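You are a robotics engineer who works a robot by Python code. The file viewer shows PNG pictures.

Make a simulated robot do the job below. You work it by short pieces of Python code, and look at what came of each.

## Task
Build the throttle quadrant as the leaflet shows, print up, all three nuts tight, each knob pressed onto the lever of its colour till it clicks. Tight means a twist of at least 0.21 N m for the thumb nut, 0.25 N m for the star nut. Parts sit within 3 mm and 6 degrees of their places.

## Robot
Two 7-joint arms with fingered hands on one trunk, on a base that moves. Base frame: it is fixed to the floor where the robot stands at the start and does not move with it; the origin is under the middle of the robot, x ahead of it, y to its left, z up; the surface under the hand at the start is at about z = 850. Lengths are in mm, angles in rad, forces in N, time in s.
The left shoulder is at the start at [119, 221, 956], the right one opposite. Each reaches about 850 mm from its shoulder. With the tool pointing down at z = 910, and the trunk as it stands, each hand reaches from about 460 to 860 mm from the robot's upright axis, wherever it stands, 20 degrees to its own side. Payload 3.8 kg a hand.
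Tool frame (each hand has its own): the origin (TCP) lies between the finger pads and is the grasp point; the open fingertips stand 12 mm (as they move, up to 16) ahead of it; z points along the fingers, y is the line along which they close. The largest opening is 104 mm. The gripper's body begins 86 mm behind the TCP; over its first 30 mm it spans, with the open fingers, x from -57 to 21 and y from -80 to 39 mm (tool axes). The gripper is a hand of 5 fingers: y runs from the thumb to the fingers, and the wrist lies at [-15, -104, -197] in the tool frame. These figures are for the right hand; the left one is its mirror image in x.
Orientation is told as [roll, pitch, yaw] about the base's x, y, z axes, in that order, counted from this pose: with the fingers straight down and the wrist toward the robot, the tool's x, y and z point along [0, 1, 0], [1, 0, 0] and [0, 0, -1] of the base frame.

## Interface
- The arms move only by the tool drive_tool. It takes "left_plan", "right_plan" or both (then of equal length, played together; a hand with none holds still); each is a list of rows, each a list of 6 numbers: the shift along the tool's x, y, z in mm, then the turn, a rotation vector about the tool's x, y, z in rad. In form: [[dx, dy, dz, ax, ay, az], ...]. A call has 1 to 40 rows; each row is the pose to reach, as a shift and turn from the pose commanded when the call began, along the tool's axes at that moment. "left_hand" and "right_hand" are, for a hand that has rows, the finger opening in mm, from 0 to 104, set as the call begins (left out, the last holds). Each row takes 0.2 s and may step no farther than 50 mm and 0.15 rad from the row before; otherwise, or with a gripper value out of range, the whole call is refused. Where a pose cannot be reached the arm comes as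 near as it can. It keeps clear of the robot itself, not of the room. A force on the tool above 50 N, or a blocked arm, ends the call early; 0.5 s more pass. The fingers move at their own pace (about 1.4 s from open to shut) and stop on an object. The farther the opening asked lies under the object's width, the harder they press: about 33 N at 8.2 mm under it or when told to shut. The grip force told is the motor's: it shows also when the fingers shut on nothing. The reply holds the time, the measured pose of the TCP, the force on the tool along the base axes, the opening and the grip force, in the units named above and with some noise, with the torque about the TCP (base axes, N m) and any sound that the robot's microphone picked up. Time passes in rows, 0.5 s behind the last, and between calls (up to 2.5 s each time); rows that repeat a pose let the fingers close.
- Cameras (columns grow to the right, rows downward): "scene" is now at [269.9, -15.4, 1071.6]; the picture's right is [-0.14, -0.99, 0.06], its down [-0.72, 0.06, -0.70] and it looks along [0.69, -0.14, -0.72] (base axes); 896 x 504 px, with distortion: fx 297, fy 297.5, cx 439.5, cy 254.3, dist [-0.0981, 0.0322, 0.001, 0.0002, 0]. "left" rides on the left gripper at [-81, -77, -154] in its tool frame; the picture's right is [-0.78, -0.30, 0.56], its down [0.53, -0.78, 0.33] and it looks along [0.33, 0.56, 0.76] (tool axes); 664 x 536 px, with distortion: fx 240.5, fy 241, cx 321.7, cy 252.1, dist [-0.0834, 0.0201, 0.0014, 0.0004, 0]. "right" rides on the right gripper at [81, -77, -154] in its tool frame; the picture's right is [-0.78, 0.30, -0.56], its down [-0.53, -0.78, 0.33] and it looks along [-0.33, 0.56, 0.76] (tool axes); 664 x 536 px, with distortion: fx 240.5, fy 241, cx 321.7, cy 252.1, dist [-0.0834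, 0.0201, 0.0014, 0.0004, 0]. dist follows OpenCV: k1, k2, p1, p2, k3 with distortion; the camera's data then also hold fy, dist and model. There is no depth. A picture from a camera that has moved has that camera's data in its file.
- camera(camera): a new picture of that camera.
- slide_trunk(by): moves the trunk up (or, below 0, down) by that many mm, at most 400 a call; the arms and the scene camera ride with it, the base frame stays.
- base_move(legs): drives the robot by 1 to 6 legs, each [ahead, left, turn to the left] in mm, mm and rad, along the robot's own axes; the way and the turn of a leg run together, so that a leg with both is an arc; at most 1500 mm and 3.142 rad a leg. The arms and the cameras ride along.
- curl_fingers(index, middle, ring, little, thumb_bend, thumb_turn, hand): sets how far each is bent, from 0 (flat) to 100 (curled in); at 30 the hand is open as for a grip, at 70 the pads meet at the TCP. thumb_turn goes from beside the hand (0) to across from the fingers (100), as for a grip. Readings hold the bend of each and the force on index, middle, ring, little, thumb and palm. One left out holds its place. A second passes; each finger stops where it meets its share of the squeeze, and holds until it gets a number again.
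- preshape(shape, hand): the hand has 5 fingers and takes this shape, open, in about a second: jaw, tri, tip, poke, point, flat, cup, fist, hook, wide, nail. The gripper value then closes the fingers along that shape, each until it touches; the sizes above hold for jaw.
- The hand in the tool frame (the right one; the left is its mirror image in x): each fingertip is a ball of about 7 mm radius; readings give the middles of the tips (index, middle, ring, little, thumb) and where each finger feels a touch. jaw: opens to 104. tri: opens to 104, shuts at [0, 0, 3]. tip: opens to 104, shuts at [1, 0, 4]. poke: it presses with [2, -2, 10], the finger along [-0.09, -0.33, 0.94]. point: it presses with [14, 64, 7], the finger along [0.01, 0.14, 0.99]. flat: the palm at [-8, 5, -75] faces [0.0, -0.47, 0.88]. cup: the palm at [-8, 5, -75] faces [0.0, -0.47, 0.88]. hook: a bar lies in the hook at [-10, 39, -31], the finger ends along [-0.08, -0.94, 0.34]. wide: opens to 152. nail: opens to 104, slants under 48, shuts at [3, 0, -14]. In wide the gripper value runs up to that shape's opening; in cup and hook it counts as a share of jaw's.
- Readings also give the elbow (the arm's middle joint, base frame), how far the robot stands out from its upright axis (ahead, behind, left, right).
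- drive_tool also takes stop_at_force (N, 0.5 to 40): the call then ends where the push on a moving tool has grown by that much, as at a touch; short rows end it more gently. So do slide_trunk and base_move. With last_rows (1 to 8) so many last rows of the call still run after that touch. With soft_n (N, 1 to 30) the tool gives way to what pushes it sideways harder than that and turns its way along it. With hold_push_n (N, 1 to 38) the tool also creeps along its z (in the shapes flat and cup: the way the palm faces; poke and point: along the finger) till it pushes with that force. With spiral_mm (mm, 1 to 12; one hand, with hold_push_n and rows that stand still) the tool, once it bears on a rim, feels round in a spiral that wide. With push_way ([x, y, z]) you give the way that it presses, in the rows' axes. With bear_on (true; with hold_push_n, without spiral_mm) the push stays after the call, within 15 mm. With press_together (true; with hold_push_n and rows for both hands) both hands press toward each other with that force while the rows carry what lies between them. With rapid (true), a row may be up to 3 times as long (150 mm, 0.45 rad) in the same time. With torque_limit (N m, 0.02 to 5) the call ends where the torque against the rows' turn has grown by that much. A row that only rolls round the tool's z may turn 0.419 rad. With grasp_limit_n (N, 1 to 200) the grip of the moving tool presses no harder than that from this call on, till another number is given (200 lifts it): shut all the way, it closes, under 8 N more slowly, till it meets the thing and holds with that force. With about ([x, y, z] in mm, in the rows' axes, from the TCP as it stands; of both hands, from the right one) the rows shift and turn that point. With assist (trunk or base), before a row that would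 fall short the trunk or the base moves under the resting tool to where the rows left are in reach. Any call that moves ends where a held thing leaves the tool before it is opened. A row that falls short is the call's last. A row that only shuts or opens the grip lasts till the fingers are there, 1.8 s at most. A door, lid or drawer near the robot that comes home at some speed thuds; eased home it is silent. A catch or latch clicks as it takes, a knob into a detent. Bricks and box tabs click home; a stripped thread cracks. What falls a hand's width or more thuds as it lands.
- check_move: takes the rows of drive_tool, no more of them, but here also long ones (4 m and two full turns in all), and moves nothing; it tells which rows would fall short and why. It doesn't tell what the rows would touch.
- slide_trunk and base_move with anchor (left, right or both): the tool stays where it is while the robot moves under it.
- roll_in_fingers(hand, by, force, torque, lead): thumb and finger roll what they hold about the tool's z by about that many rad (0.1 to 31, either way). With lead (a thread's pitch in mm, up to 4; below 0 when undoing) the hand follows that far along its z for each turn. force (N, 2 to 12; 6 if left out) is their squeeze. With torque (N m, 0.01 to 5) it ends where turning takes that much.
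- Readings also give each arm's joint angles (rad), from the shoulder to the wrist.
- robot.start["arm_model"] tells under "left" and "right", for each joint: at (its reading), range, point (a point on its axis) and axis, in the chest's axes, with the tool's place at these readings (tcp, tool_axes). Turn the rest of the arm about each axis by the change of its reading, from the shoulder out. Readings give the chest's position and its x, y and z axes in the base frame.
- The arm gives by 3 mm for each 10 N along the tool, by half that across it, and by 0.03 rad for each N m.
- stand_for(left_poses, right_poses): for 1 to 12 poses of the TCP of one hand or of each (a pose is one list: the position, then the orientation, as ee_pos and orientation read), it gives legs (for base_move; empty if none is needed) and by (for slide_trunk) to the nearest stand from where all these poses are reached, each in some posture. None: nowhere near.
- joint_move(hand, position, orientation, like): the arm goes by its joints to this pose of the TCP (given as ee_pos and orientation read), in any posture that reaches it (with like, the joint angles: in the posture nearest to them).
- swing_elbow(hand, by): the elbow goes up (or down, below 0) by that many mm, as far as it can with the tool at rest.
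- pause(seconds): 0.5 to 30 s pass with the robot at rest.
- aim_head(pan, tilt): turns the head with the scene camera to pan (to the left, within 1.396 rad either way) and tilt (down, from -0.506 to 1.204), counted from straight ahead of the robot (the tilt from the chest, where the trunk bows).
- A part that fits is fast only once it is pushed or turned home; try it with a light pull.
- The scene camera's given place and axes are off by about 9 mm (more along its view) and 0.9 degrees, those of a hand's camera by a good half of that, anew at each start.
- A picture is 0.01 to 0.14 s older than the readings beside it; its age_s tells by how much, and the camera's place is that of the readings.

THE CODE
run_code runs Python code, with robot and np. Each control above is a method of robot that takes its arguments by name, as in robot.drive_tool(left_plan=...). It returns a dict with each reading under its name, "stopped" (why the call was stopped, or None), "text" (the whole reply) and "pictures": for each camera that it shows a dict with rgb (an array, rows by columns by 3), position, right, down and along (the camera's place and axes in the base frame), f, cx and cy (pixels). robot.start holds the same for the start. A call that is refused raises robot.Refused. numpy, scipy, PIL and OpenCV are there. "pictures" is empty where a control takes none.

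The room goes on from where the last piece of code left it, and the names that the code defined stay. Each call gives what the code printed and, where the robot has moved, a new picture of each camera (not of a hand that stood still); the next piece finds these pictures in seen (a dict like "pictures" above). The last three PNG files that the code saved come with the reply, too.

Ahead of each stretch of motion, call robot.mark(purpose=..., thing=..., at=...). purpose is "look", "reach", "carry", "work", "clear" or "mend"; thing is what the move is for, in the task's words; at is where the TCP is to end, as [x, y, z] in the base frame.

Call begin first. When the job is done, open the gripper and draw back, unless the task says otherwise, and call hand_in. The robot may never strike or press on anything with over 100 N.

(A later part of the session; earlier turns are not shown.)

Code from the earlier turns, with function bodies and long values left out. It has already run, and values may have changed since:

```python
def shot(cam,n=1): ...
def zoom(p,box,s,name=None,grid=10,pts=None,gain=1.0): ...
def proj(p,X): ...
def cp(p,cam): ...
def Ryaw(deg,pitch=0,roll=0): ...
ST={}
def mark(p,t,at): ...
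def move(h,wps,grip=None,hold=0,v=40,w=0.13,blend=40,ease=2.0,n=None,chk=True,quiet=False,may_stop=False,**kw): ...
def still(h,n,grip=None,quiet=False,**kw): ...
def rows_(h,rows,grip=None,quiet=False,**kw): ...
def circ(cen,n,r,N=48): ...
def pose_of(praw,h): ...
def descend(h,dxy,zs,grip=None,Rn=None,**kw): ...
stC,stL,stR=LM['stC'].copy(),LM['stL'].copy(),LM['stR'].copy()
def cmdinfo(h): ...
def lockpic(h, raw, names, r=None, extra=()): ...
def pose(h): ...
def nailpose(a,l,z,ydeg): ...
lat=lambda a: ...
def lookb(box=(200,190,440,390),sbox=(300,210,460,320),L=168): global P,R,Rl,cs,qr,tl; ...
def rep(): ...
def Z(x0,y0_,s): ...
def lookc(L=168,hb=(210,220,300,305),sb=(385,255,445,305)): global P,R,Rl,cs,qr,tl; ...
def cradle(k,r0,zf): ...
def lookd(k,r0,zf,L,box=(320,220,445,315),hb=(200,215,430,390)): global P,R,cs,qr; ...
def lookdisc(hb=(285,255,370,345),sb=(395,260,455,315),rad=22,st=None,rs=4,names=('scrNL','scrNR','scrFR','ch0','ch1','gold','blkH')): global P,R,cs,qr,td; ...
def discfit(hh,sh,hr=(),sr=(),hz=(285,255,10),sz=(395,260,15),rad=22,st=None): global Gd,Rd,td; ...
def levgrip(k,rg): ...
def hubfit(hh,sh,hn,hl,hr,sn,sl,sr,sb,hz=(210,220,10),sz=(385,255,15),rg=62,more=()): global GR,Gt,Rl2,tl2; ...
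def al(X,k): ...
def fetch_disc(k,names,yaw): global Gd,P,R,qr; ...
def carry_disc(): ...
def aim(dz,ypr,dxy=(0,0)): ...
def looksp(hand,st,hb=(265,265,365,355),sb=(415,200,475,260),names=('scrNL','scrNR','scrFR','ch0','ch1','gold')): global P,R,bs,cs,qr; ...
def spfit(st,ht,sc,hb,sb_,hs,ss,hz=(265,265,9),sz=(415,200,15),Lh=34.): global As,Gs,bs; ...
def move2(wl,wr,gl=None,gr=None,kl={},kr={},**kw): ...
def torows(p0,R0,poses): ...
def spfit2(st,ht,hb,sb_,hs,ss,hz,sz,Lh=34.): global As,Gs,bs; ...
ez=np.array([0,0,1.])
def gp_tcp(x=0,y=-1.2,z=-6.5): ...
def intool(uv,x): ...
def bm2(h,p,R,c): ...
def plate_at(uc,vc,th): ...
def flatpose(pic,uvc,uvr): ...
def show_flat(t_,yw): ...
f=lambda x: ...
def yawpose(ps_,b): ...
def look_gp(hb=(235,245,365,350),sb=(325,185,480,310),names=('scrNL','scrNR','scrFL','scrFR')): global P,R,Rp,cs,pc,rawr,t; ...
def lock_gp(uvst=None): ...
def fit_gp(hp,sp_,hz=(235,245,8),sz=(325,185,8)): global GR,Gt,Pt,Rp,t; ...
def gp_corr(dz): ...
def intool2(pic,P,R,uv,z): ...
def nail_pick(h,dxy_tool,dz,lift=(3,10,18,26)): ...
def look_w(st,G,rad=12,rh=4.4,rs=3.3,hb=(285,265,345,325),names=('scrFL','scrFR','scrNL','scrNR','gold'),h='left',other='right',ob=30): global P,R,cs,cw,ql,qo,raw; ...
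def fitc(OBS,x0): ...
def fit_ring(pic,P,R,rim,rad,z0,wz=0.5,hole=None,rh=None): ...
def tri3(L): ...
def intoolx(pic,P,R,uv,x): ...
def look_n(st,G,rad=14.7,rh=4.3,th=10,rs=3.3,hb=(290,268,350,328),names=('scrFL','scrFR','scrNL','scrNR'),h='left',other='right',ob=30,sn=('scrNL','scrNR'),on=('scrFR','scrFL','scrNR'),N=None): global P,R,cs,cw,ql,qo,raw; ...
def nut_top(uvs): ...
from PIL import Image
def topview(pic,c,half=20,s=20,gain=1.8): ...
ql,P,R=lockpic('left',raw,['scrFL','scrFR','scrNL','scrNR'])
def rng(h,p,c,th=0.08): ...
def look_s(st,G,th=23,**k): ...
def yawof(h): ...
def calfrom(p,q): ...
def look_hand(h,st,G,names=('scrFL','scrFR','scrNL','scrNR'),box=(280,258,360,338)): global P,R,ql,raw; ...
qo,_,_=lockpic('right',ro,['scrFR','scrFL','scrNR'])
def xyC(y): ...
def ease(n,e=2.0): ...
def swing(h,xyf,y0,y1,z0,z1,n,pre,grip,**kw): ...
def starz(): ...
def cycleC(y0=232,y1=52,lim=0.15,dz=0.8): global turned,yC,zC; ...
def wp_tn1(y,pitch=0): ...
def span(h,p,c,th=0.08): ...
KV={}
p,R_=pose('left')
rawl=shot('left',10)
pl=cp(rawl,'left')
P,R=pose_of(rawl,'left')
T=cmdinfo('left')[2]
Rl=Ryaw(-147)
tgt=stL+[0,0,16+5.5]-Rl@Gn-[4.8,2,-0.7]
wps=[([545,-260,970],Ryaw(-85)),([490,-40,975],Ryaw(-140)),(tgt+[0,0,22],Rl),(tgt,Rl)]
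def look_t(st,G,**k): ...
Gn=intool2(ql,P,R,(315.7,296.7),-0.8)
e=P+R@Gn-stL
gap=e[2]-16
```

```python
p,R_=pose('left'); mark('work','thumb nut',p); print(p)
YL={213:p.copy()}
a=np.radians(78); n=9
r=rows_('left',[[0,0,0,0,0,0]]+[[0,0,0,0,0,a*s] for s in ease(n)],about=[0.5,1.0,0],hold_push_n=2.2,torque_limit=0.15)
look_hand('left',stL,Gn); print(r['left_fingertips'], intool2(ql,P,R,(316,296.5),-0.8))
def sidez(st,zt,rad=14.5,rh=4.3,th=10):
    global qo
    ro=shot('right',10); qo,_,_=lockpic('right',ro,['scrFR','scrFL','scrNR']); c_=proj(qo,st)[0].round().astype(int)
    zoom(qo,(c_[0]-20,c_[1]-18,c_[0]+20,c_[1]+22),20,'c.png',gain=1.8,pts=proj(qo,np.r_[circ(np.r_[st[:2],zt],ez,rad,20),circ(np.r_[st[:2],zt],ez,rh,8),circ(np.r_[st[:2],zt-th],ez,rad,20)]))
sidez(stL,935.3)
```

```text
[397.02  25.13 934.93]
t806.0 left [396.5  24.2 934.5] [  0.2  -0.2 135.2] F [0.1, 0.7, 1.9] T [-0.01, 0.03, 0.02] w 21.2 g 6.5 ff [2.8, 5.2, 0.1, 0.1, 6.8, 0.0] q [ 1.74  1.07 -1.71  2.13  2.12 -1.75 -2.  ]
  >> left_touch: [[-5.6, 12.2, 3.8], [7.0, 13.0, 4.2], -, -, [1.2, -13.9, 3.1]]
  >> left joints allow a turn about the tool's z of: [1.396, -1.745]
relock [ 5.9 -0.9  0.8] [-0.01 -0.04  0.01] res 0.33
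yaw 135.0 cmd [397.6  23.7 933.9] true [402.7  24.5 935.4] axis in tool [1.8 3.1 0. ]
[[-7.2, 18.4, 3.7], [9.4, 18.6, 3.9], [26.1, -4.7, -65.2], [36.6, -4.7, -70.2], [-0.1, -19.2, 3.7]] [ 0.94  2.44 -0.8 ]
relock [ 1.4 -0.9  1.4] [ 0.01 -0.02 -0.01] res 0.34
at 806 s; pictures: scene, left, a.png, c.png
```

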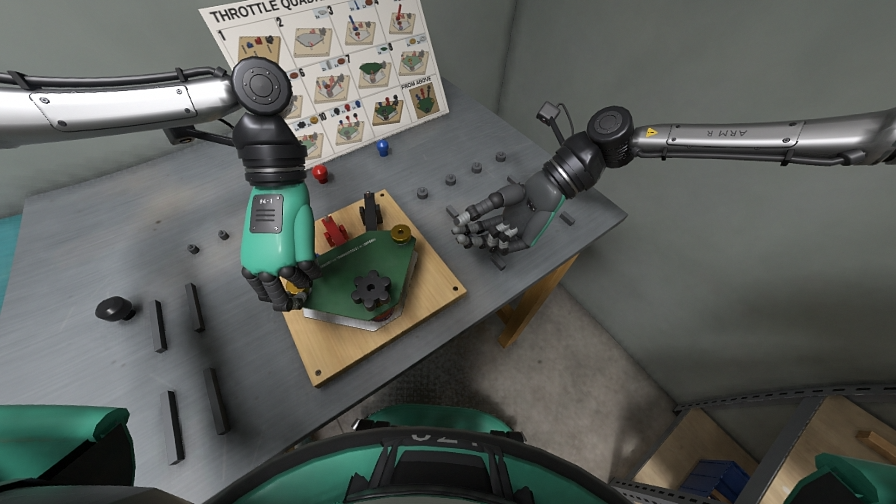

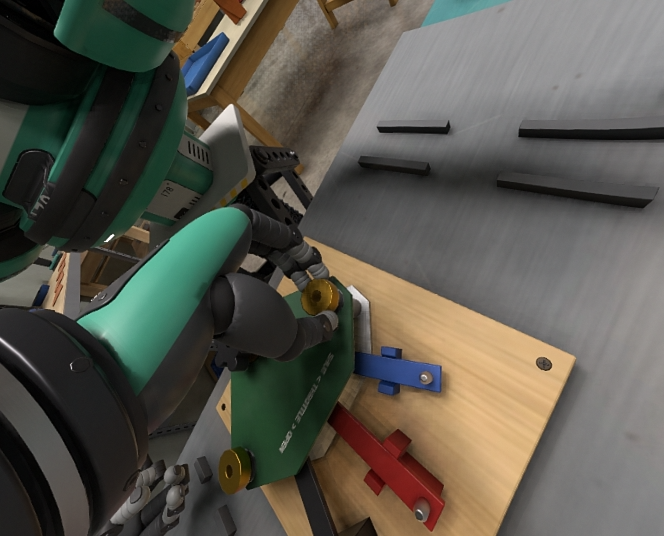

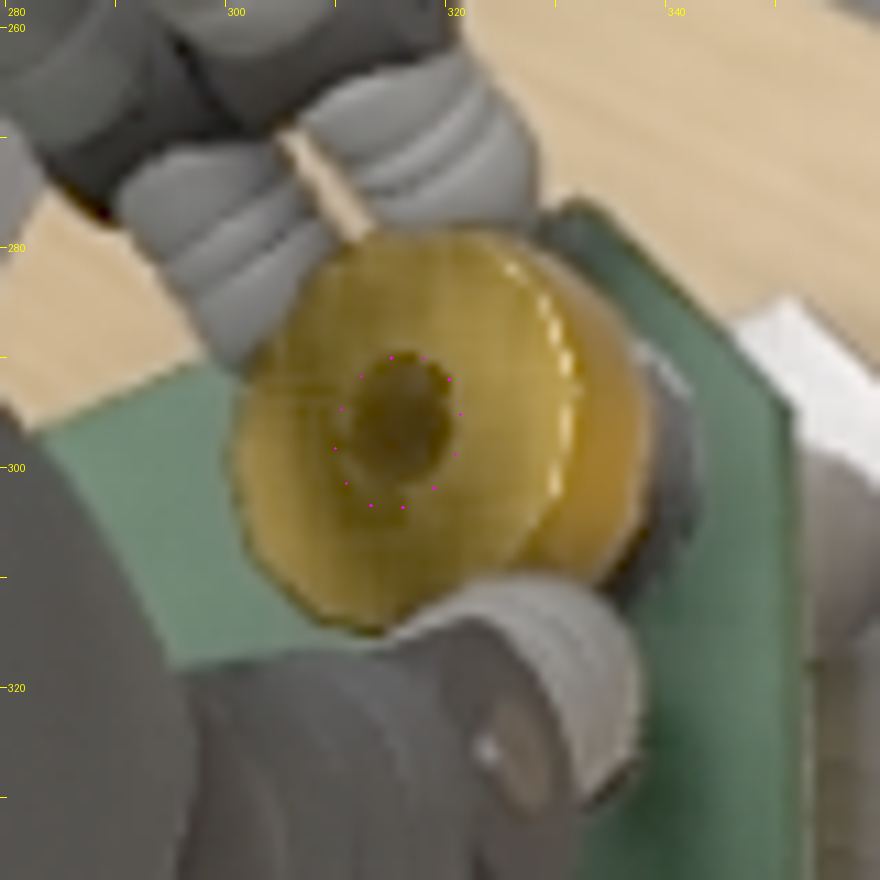

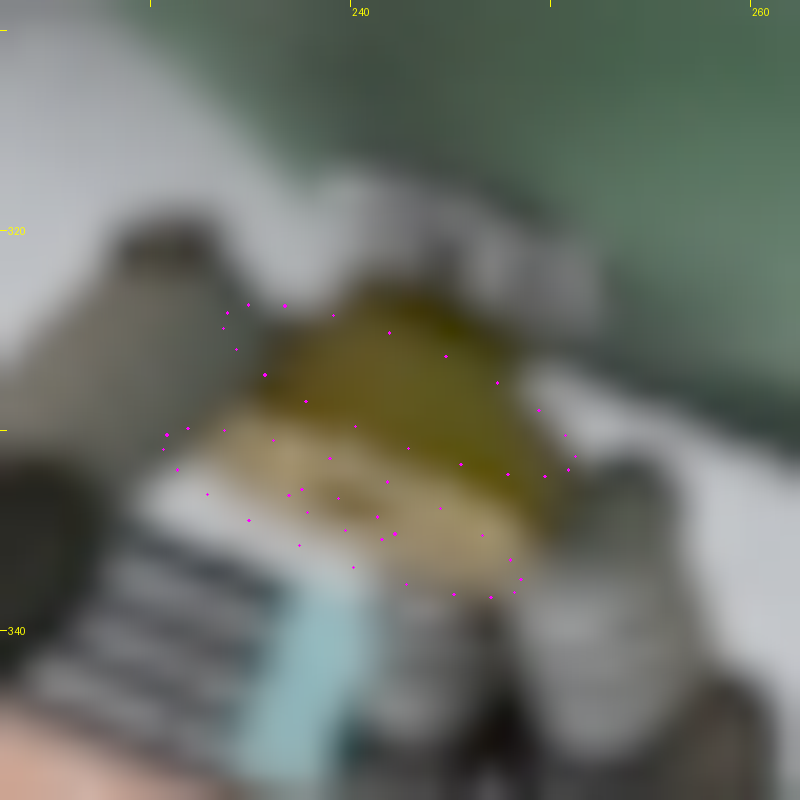

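```python
YL[135]=pose('left')[0].copy()
a=np.radians(73); n=8
r=rows_('left',[[0,0,0.25*s,0,0,a*s] for s in ease(n)],about=[0.5,1.0,0],torque_limit=0.15)
look_hand('left',stL,Gn); print(r['left_fingertips']); sidez(stL,935.0)
```

```text
t808.0 left [397.2  23.3 935.7] [-0.2 -0.2 61.9] F [-0.3, 2.8, 1.5] T [0.02, -0.01, 0.04] w 19.8 g 7.1 ff [2.4, 5.7, 0.1, 0.0, 6.0, 0.1] q [ 2.09  0.76 -2.05  2.35  1.81 -1.86 -2.87]
  >> left_touch: [[-7.0, 11.9, 3.9], [8.1, 13.3, 4.4], -, -, [2.9, -14.0, 2.7]]
  >> left joints allow a turn about the tool's z of: [0.175, -2.967]
relock [ 1.6 -2.7 -0.7] [-0.02 -0.01 -0.01] res 0.4
yaw 62.0 cmd [396.6  23.  933.9] true [399.5  21.6 934.9] axis in tool [2.1 3.2 0. ]
[[-9.3, 17.3, 3.0], [9.4, 18.6, 3.9], [26.1, -4.7, -65.2], [36.6, -4.7, -70.2], [1.2, -19.5, 4.1]]
relock [ 1.1 -0.8  1.1] [ 0.01 -0.01 -0.01] res 0.29
at 808 s; pictures: scene, left, a.png, c.png
```

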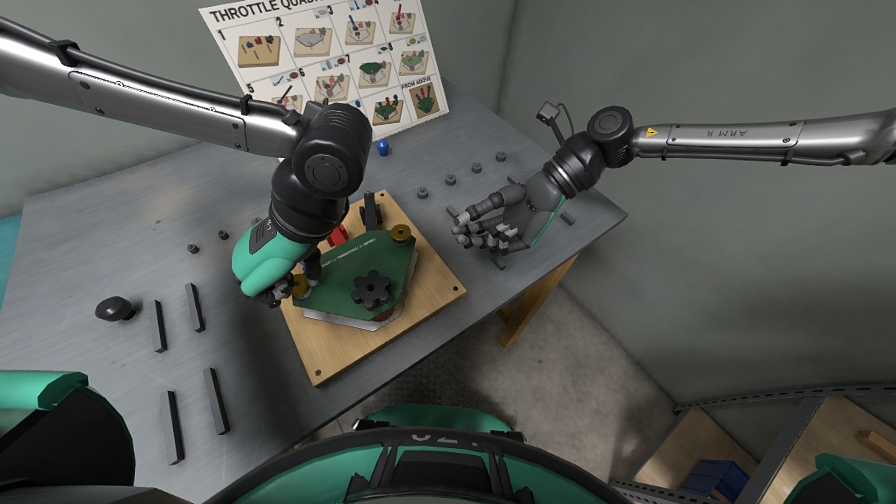

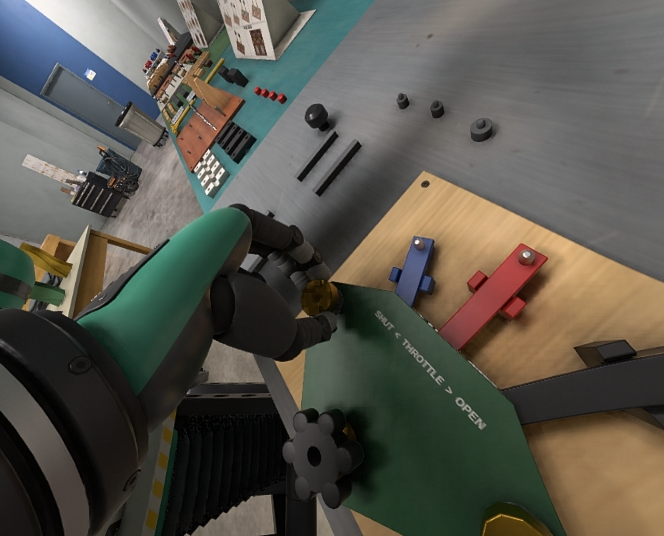

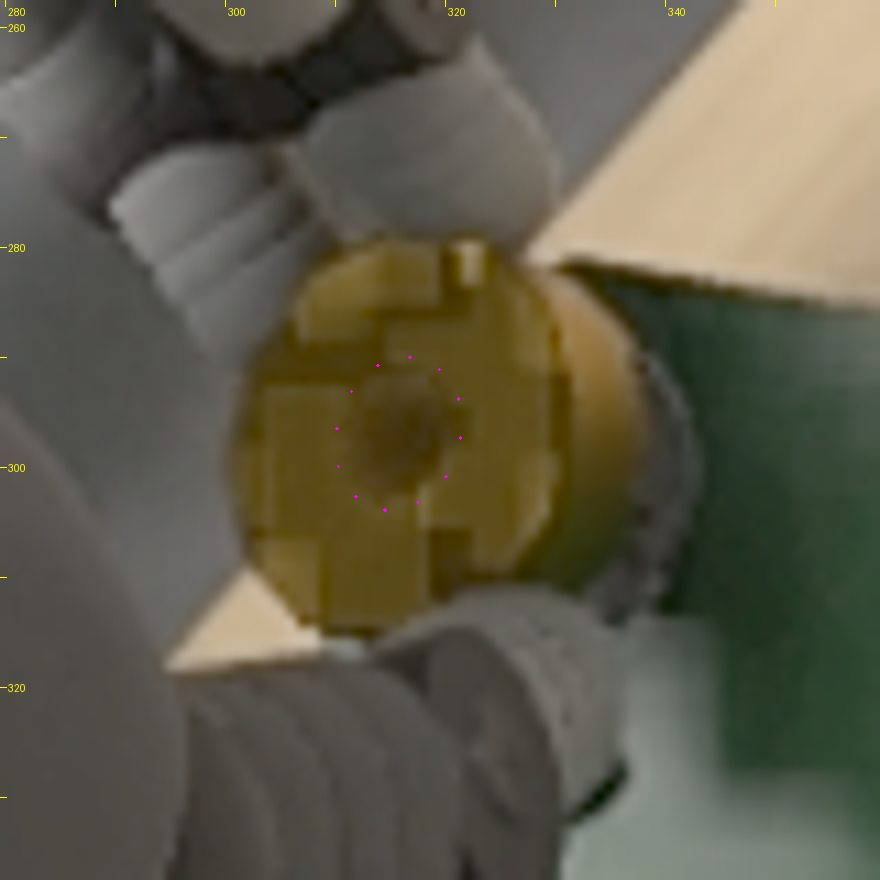

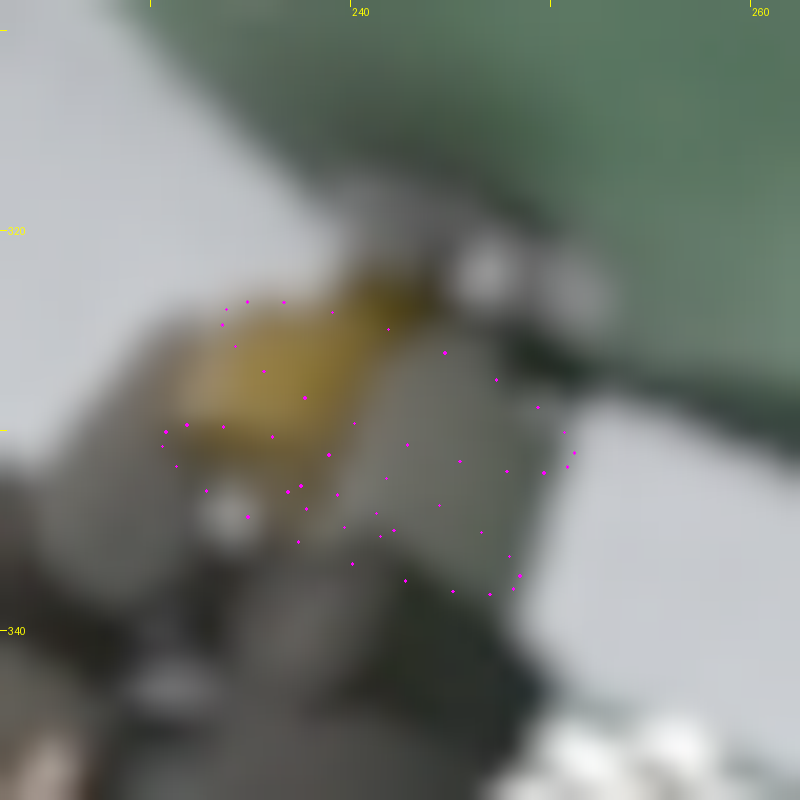

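```python
KV['L5']=ql
def xyL(y): return np.array([np.interp(y,[55,135,213,230],[396.6,397.5,397.0,396.9]),np.interp(y,[55,135,213,230],[23.9,23.9,25.0,25.3])])
zL=934.2; turnedL=np.radians(151); yL=62
def cycleL(y0=222,y1=58,lim=0.14,dz=0.58,gl=9):
    global zL,turnedL,yL
    r=swing('left',xyL,yL,y0,zL,zL,10,1,40,quiet=True)
    assert not r['stopped']
    r=swing('left',xyL,y0,y1,zL,zL-dz,14,2,0,torque_limit=lim,grasp_limit_n=gl)
    y=yawof('left')%360; turnedL+=np.radians(y0-y); zL-=dz*(y0-y)/164; yL=y; print(r['left_fingertips'][0],r['left_fingertips'][1],r['left_fingertips'][4],round(turnedL/2/np.pi,2))
    return r
for k in range(3):
    r=cycleL()
    if r['stopped'] or r['left_wrist_torque'][2]>0.1: break
look_hand('left',stL,Gn); sidez(stL,zL+0.8)
```

```text
t816.0 left [395.   23.6 933.7] [ 0.2  0.1 58.2] F [-0.7, -0.1, 0.0] T [0.0, -0.04, 0.03] w 21.9 g 9.3 ff [4.5, 4.3, 0.0, 0.0, 7.8, 0.0] q [ 2.1   0.76 -2.05  2.37  1.79 -1.86 -2.91]
  >> left_touch: [[-6.9, 13.5, 4.0], [5.8, 13.6, 3.4], -, -, [-1.5, -13.3, 2.2]]
  >> left joints allow a turn about the tool's z of: [0.175, -2.967]
[-9.1, 19.4, 3.6] [9.1, 18.4, 2.1] [0.0, -17.7, 3.2] 0.87
t824.0 left [396.1  23.5 932.7] [-0.1  0.  57.9] F [1.8, -1.3, 0.3] T [-0.01, -0.01, 0.07] w 22.1 g 9.4 ff [3.1, 4.8, 0.0, 0.0, 8.6, 0.0] q [ 2.09  0.77 -2.04  2.37  1.78 -1.87 -2.91]
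  >> left_touch: [[-5.8, 13.3, 2.0], [8.3, 13.4, 3.8], -, -, [1.1, -13.6, 2.7]]
  >> left joints allow a turn about the tool's z of: [0.175, -2.967]
[-8.6, 18.0, 2.9] [8.5, 19.1, 4.1] [-0.4, -18.1, 3.4] 1.33
t832.0 left [395.7  24.7 932.3] [ 0.2 -0.1 57.9] F [-3.6, 2.2, 0.0] T [0.01, 0.03, 0.03] w 22.1 g 8.9 ff [3.8, 6.5, 0.1, 0.0, 8.4, 0.1] q [ 2.07  0.77 -2.04  2.37  1.77 -1.87 -2.91]
  >> left_touch: [[-6.8, 13.0, 4.1], [6.3, 13.1, 4.0], -, -, [-1.3, -13.8, 2.3]]
  >> left joints allow a turn about the tool's z of: [0.175, -2.967]
[-8.2, 17.9, 4.3] [9.7, 16.5, 3.6] [1.3, -18.4, 2.6] 1.79
relock [ 1.5 -2.1 -0.3] [-0.01 -0.01 -0.01] res 0.32
yaw 58.0 cmd [396.5  23.9 932.4] true [397.7  23.5 932.4] axis in tool [-0.2  2.5  0. ]
relock [ 2.6 -1.8  1. ] [ 0.   -0.02 -0.03] res 0.26
at 832 s; pictures: scene, left, a.png, c.png
```

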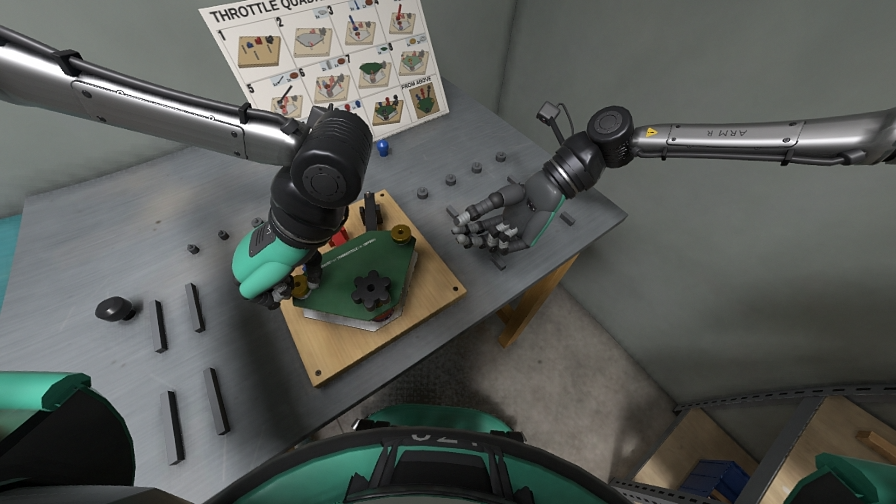

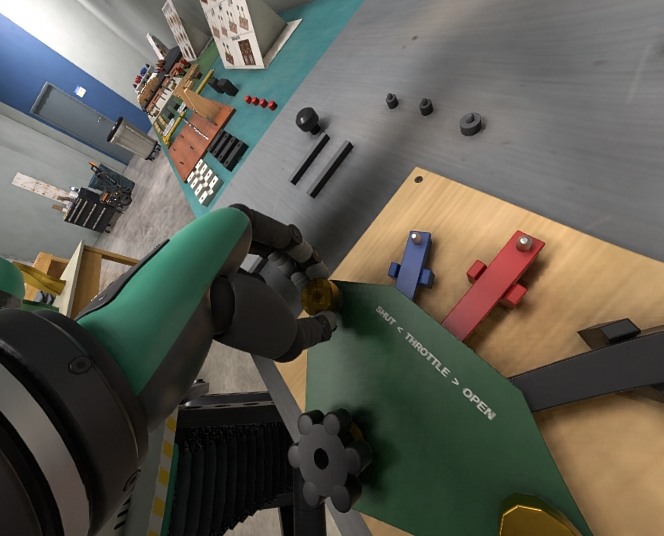

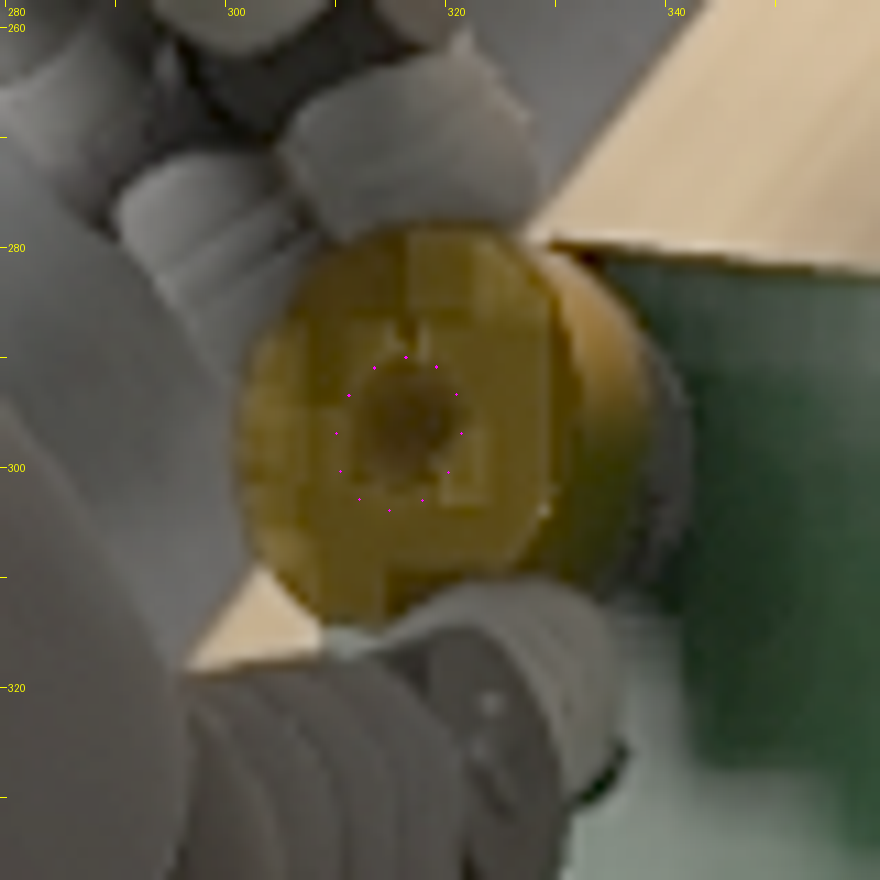

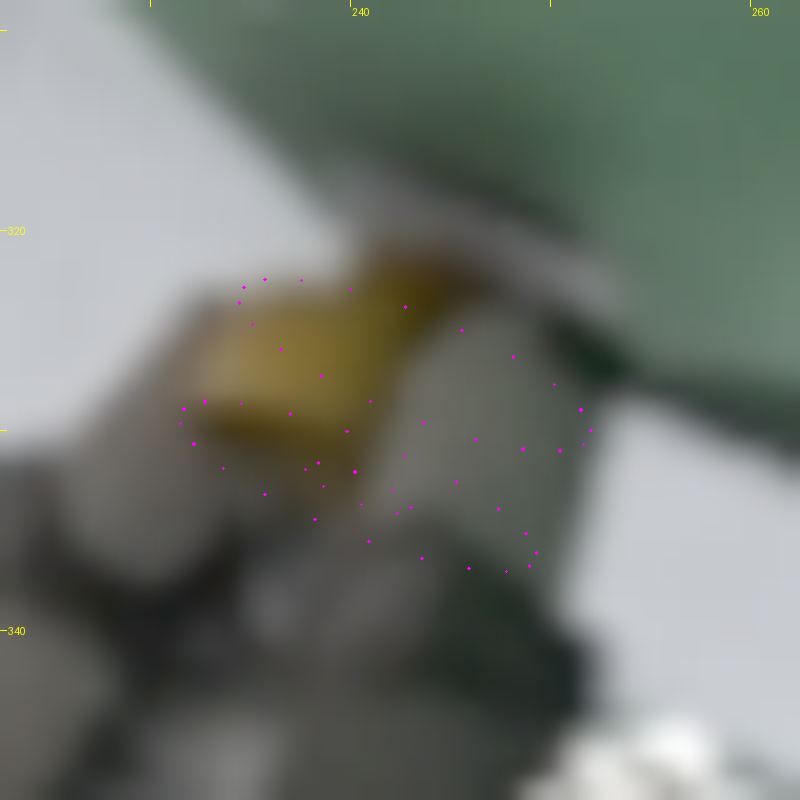

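```python
KV['L6']=ql
for gl in (9,9,12,16):
    r=cycleL(gl=gl)
    if r['stopped'] or r['left_wrist_torque'][2]>0.1: break
look_hand('left',stL,Gn); sidez(stL,zL+0.8)
```

```text
t839.8 left [396.5  23.1 932.1] [ 0.2  0.1 57.9] F [0.4, -1.7, 1.8] T [0.02, -0.02, 0.03] w 21.8 g 9.3 ff [2.8, 4.3, 0.0, 0.0, 7.6, 0.0] q [ 2.06  0.77 -2.04  2.36  1.76 -1.87 -2.91]
  >> left_touch: [[-5.8, 12.5, 4.5], [8.2, 13.3, 2.8], -, -, [1.3, -13.1, 2.1]]
  >> left joints allow a turn about the tool's z of: [0.175, -2.967]
[-8.5, 17.5, 4.0] [8.8, 19.4, 2.8] [-0.1, -19.1, 3.2] 2.24
t848.1 left [395.6  24.1 932. ] [ 0.3  0.1 58. ] F [-1.2, 2.7, 0.2] T [0.07, -0.03, 0.04] w 21.2 g 8.2 ff [4.8, 3.0, 0.0, 0.0, 6.5, 0.1] q [ 2.08  0.76 -2.06  2.37  1.77 -1.86 -2.92]
  >> left_touch: [[-7.6, 13.1, 3.9], [5.5, 13.0, 4.1], -, -, [-0.2, -14.4, 3.6]]
  >> left joints allow a turn about the tool's z of: [0.175, -2.967]
[-9.0, 18.8, 3.7] [9.0, 18.6, 3.5] [0.8, -18.4, 2.8] 2.7
t856.1 left [396.1  24.1 932.6] [-0.2  0.1 58. ] F [0.3, -0.2, -0.1] T [-0.01, 0.0, 0.02] w 21.8 g 12.3 ff [4.9, 5.7, 0.0, 0.1, 11.0, 0.0] q [ 2.05  0.77 -2.02  2.37  1.76 -1.88 -2.9 ]
  >> left_touch: [[-5.3, 12.8, 4.1], [7.6, 14.5, 3.4], -, -, [1.4, -12.7, 2.5]]
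  >> left joints allow a turn about the tool's z of: [0.175, -2.967]
[-8.5, 16.4, 4.4] [7.9, 19.3, 2.7] [0.0, -17.8, 1.8] 3.15
t863.9 left [394.9  23.6 929.9] [ 0.3  0.  57.6] F [-2.4, 3.4, 0.2] T [0.0, -0.02, 0.01] w 20.6 g 15.9 ff [8.8, 7.7, 0.1, 0.1, 13.9, 0.1] q [ 2.06  0.77 -2.03  2.37  1.77 -1.88 -2.91]
  >> left_touch: [[-6.6, 12.8, 3.8], [7.3, 12.8, 3.5], -, -, [-0.7, -14.0, 3.2]]
  >> left joints allow a turn about the tool's z of: [0.0, -3.142]
[-8.6, 17.0, 4.6] [9.3, 17.1, 4.1] [1.5, -19.1, 3.5] 3.61
relock [ 1.9 -1.9 -0. ] [-0.01 -0.01 -0.01] res 0.3
yaw 58.0 cmd [396.7  23.8 929.9] true [398.1  24.  929.6] axis in tool [-0.1  1.8 -0. ]
relock [ 2.6 -1.7  1.1] [ 0.   -0.02 -0.02] res 0.26
at 864 s; pictures: scene, a.png, c.png
```

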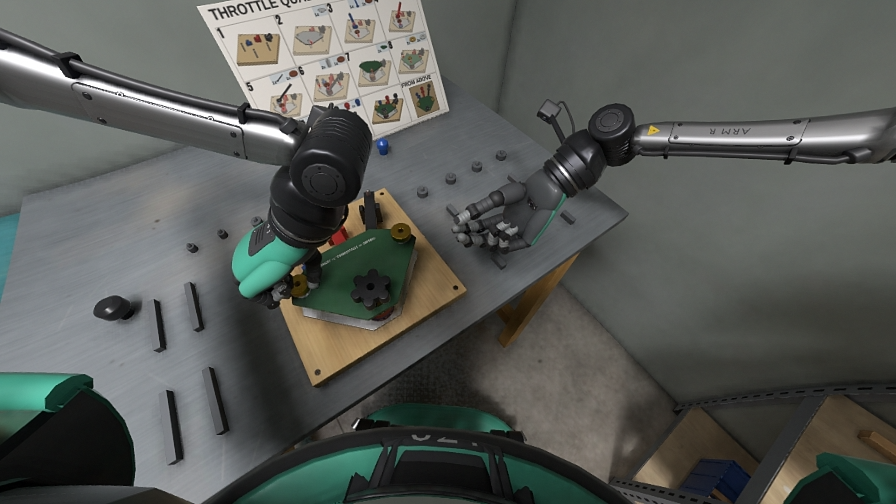

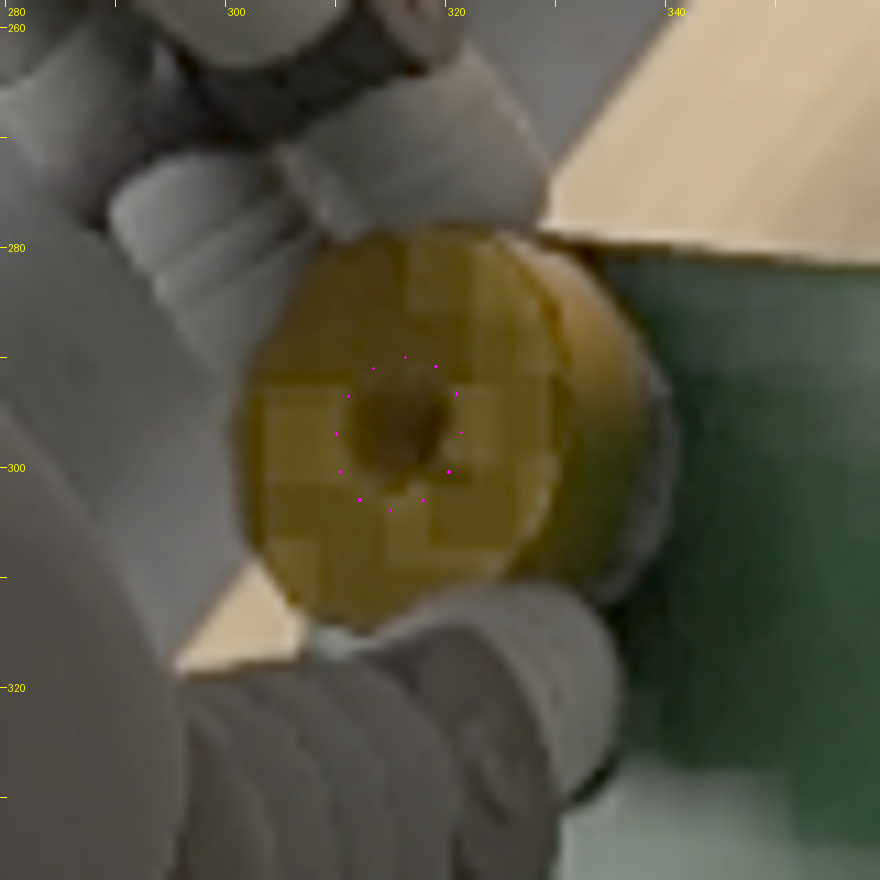

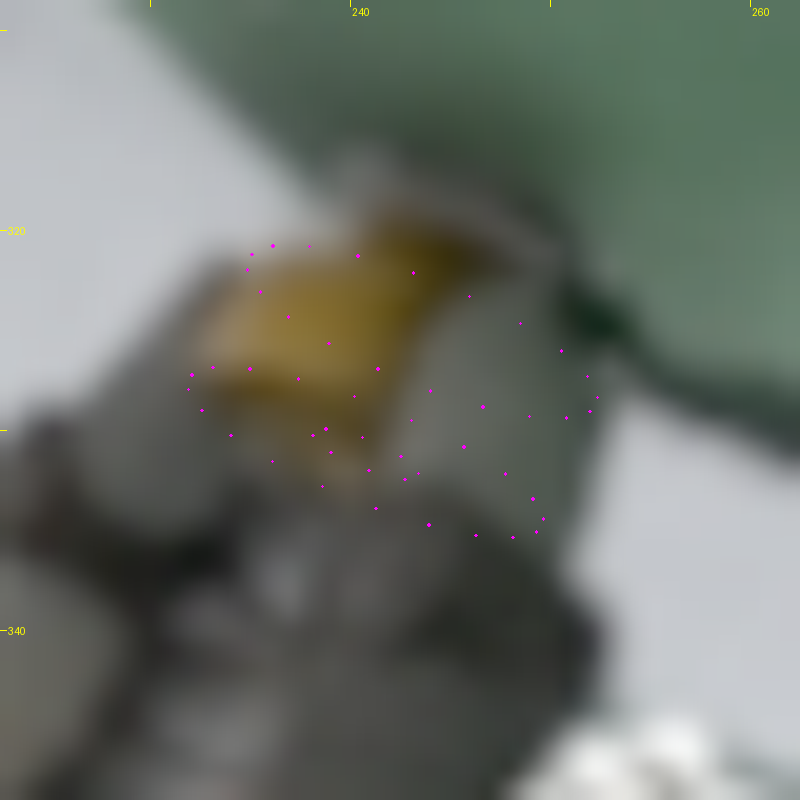

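```python
def cycleT(y0=222,y1=58,lim=0.22,dz=0.5,n=22):
    global zL,turnedL,yL
    r=swing('left',xyL,yL,y0,zL,zL,10,1,40,quiet=True)
    assert not r['stopped']
    r=still('left',3,grip=0,grasp_limit_n=200,quiet=True)
    r=swing('left',xyL,y0,y1,zL,zL-dz,n,0,None,torque_limit=lim)
    y=yawof('left')%360; turnedL+=np.radians(y0-y); zL-=dz*(y0-y)/164; yL=y; print(r['left_fingertips'][0],r['left_fingertips'][1],r['left_fingertips'][4],round(turnedL/2/np.pi,2))
    return r
zL-=0.3
r=cycleT()
look_hand('left',stL,Gn); sidez(stL,930.0)
raw=shot('left',12); ql,P,R=lockpic('left',raw,['scrFL','scrFR','scrNL','scrNR']); Image.fromarray(topview(ql,np.r_[stL[:2],930])).save('b.png')
```

```text
>> left_mean force: [-0.52, -1.07, 0.04]
  >> left_touch: [[-8.5, 12.9, 4.8], [5.2, 13.1, 3.9], -, -, [0.7, -13.8, 3.0]]
  >> right_mean force: [0.34, -0.01, 0.1]
t874.3 left [394.4  26.1 929. ] [ 0.2 -0.1 57.7] F [-3.2, 4.6, -0.2] T [0.05, -0.01, 0.02] w 13.8 g 33.2 ff [15.4, 12.5, 0.1, 0.1, 29.6, 0.0] q [ 2.06  0.77 -2.03  2.37  1.76 -1.88 -2.9 ]
  >> left_touch: [[-13.8, 8.8, 3.5], [5.0, 11.9, 4.4], -, -, [6.4, -12.6, 1.0]]
  >> left joints allow a turn about the tool's z of: [0.175, -2.967]
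[-15.6, 11.2, 2.7] [6.2, 16.4, 3.2] [8.3, -15.9, 0.6] 4.06
relock [ 3.1 -3.   0.1] [-0.02 -0.02 -0.02] res 0.47
yaw 58.0 cmd [396.6  24.  929.4] true [397.7  25.6 928.2] axis in tool [-1.4  0.7 -0. ]
relock [ 2.3 -1.1  1.2] [ 0.   -0.02 -0.02] res 0.22
relock [ 3.1 -3.   0.1] [-0.02 -0.02 -0.02] res 0.47
at 874 s; pictures: scene, left, a.png, c.png, b.png
```

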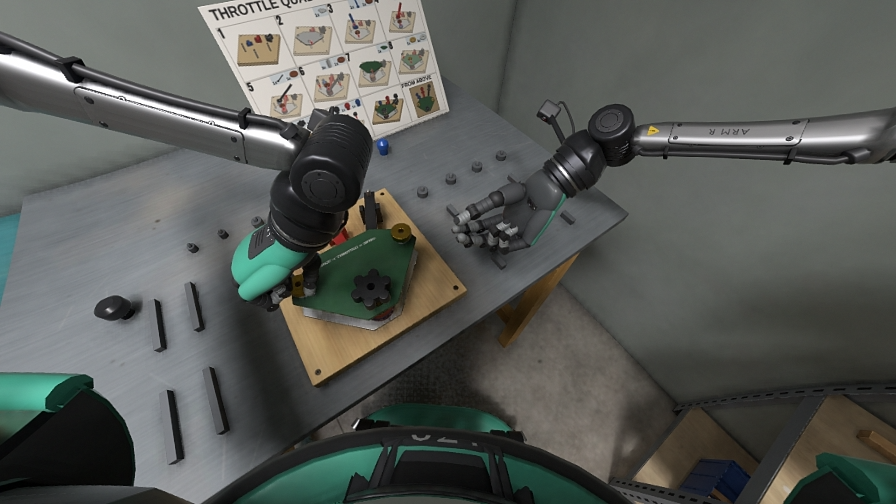

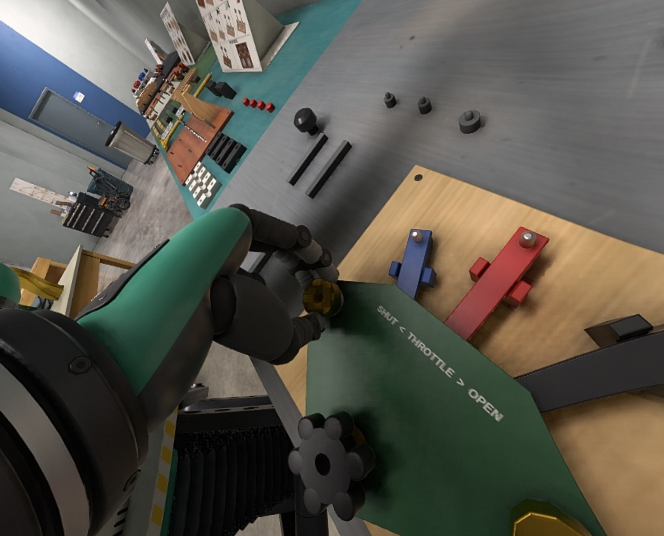

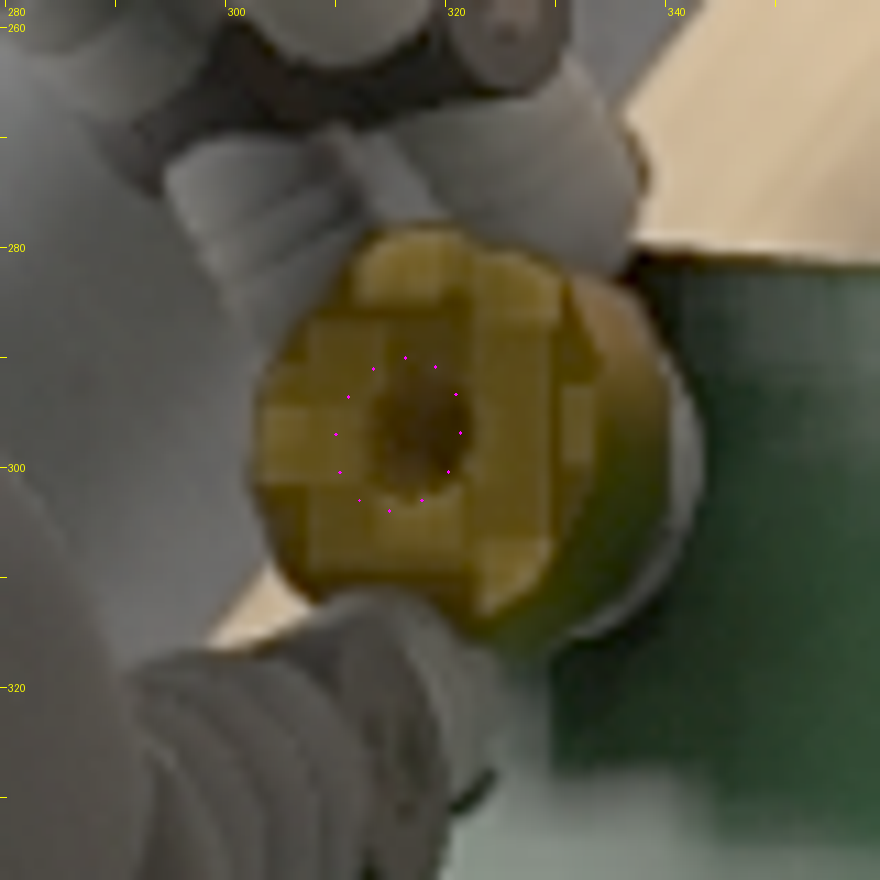

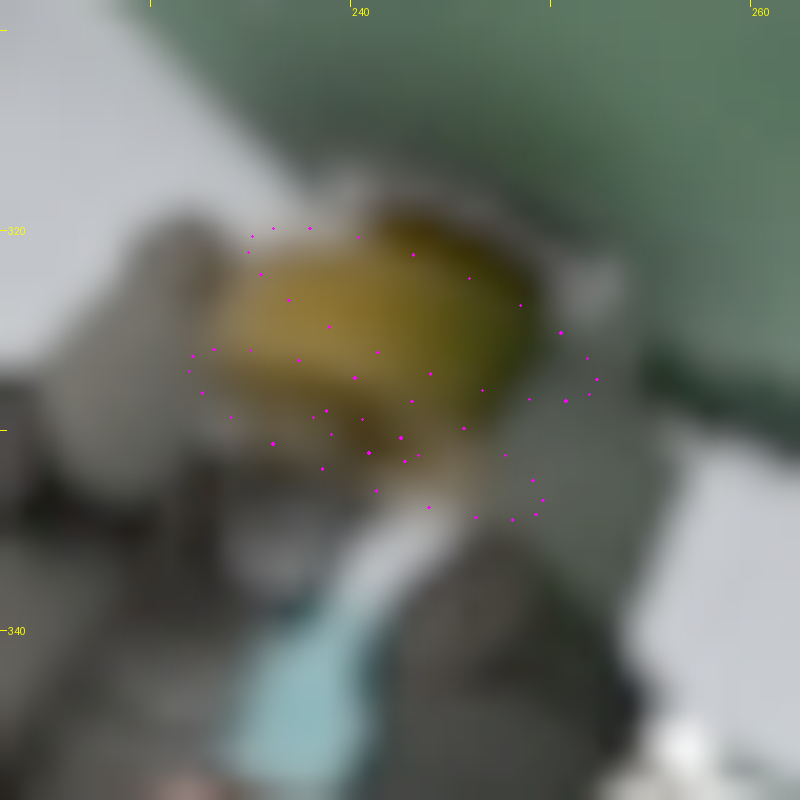

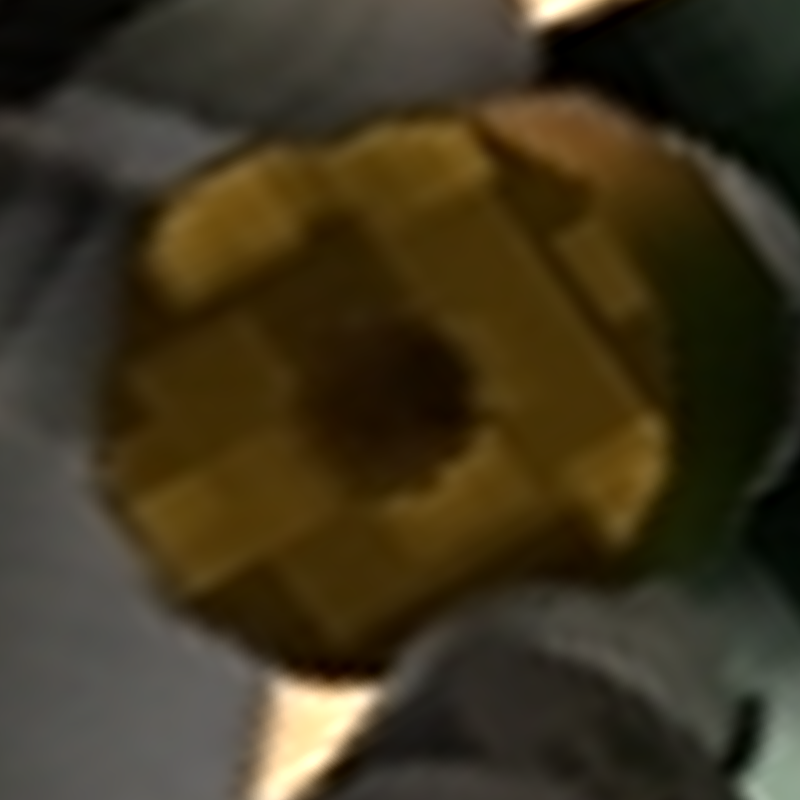

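```python
zL-=0.2
r=swing('left',xyL,yL,222,zL,zL,10,2,40,quiet=True)
r=still('left',3,grip=0,grasp_limit_n=22); print(r['left_fingertips'])
r=swing('left',xyL,222,58,zL,zL-0.4,26,0,None,torque_limit=0.15)
y=yawof('left')%360; turnedL+=np.radians(222-y); zL-=0.4*(222-y)/164; yL=y; print(r['left_fingertips'],round(turnedL/2/np.pi,2))
look_hand('left',stL,Gn); sidez(stL,930.0)
raw=shot('left',12); ql,P,R=lockpic('left',raw,['scrFL','scrFR','scrNL','scrNR']); Image.fromarray(topview(ql,np.r_[stL[:2],930])).save('b.png')
```

```text
t880.5 left [397.5  25.3 928.4] [   0.2    0.1 -138. ] F [0.3, -0.4, -0.5] T [-0.02, 0.0, -0.03] w 22.3 g 16.1 ff [7.7, 6.1, 0.0, 0.1, 13.0, 0.0] q [ 2.07  1.66 -2.06  2.43  1.96 -1.09 -0.93]
  >> left_mean force: [-0.08, -0.37, 0.05]
  >> left_touch: [[-7.3, 14.8, 3.7], [5.6, 12.7, 4.0], -, -, [-0.6, -13.1, 1.7]]
  >> right_mean force: [0.12, -0.2, 0.06]
  >> left joints allow a turn about the tool's z of: [2.967, -0.175]
[[-9.4, 17.7, 4.0], [8.4, 17.2, 4.0], [23.7, -7.7, -62.4], [36.2, -6.9, -67.7], [0.5, -18.5, 2.1]]
t883.2 left [396.8  22.4 929.1] [  0.   -0.2 175.6] F [0.9, -1.7, 0.7] T [-0.04, 0.05, 0.13] w 19.8 g 21.5 ff [10.6, 15.1, 0.1, 0.0, 20.0, 0.1] q [ 2.04  1.28 -2.07  2.19  2.22 -1.38 -1.62]
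  >> left_touch: [[-6.7, 13.5, 4.1], [6.0, 13.0, 2.7], -, -, [-1.0, -12.8, 2.1]]
  >> left joints allow a turn about the tool's z of: [2.094, -1.047]
  >> stopped in row 9 (left hand): the torque grew by the amount asked; the commanded pose is now the measured one
[[-10.6, 16.8, 4.3], [8.9, 15.8, 3.4], [25.5, -5.3, -65.5], [36.7, -5.4, -70.5], [-2.0, -18.5, 2.0]] 4.19
relock [5.7 1.2 0.8] [ 0.01 -0.04  0.01] res 0.25
yaw 175.5 cmd [397.4  23.9 928.9] true [402.6  25.3 928.9] axis in tool [0.1 3.4 0. ]
relock [ 3.  -1.6  1.4] [ 0.   -0.02 -0.03] res 0.28
relock [5.7 1.2 0.8] [ 0.01 -0.04  0.01] res 0.25
at 883 s; pictures: scene, left, a.png, c.png, b.png
```

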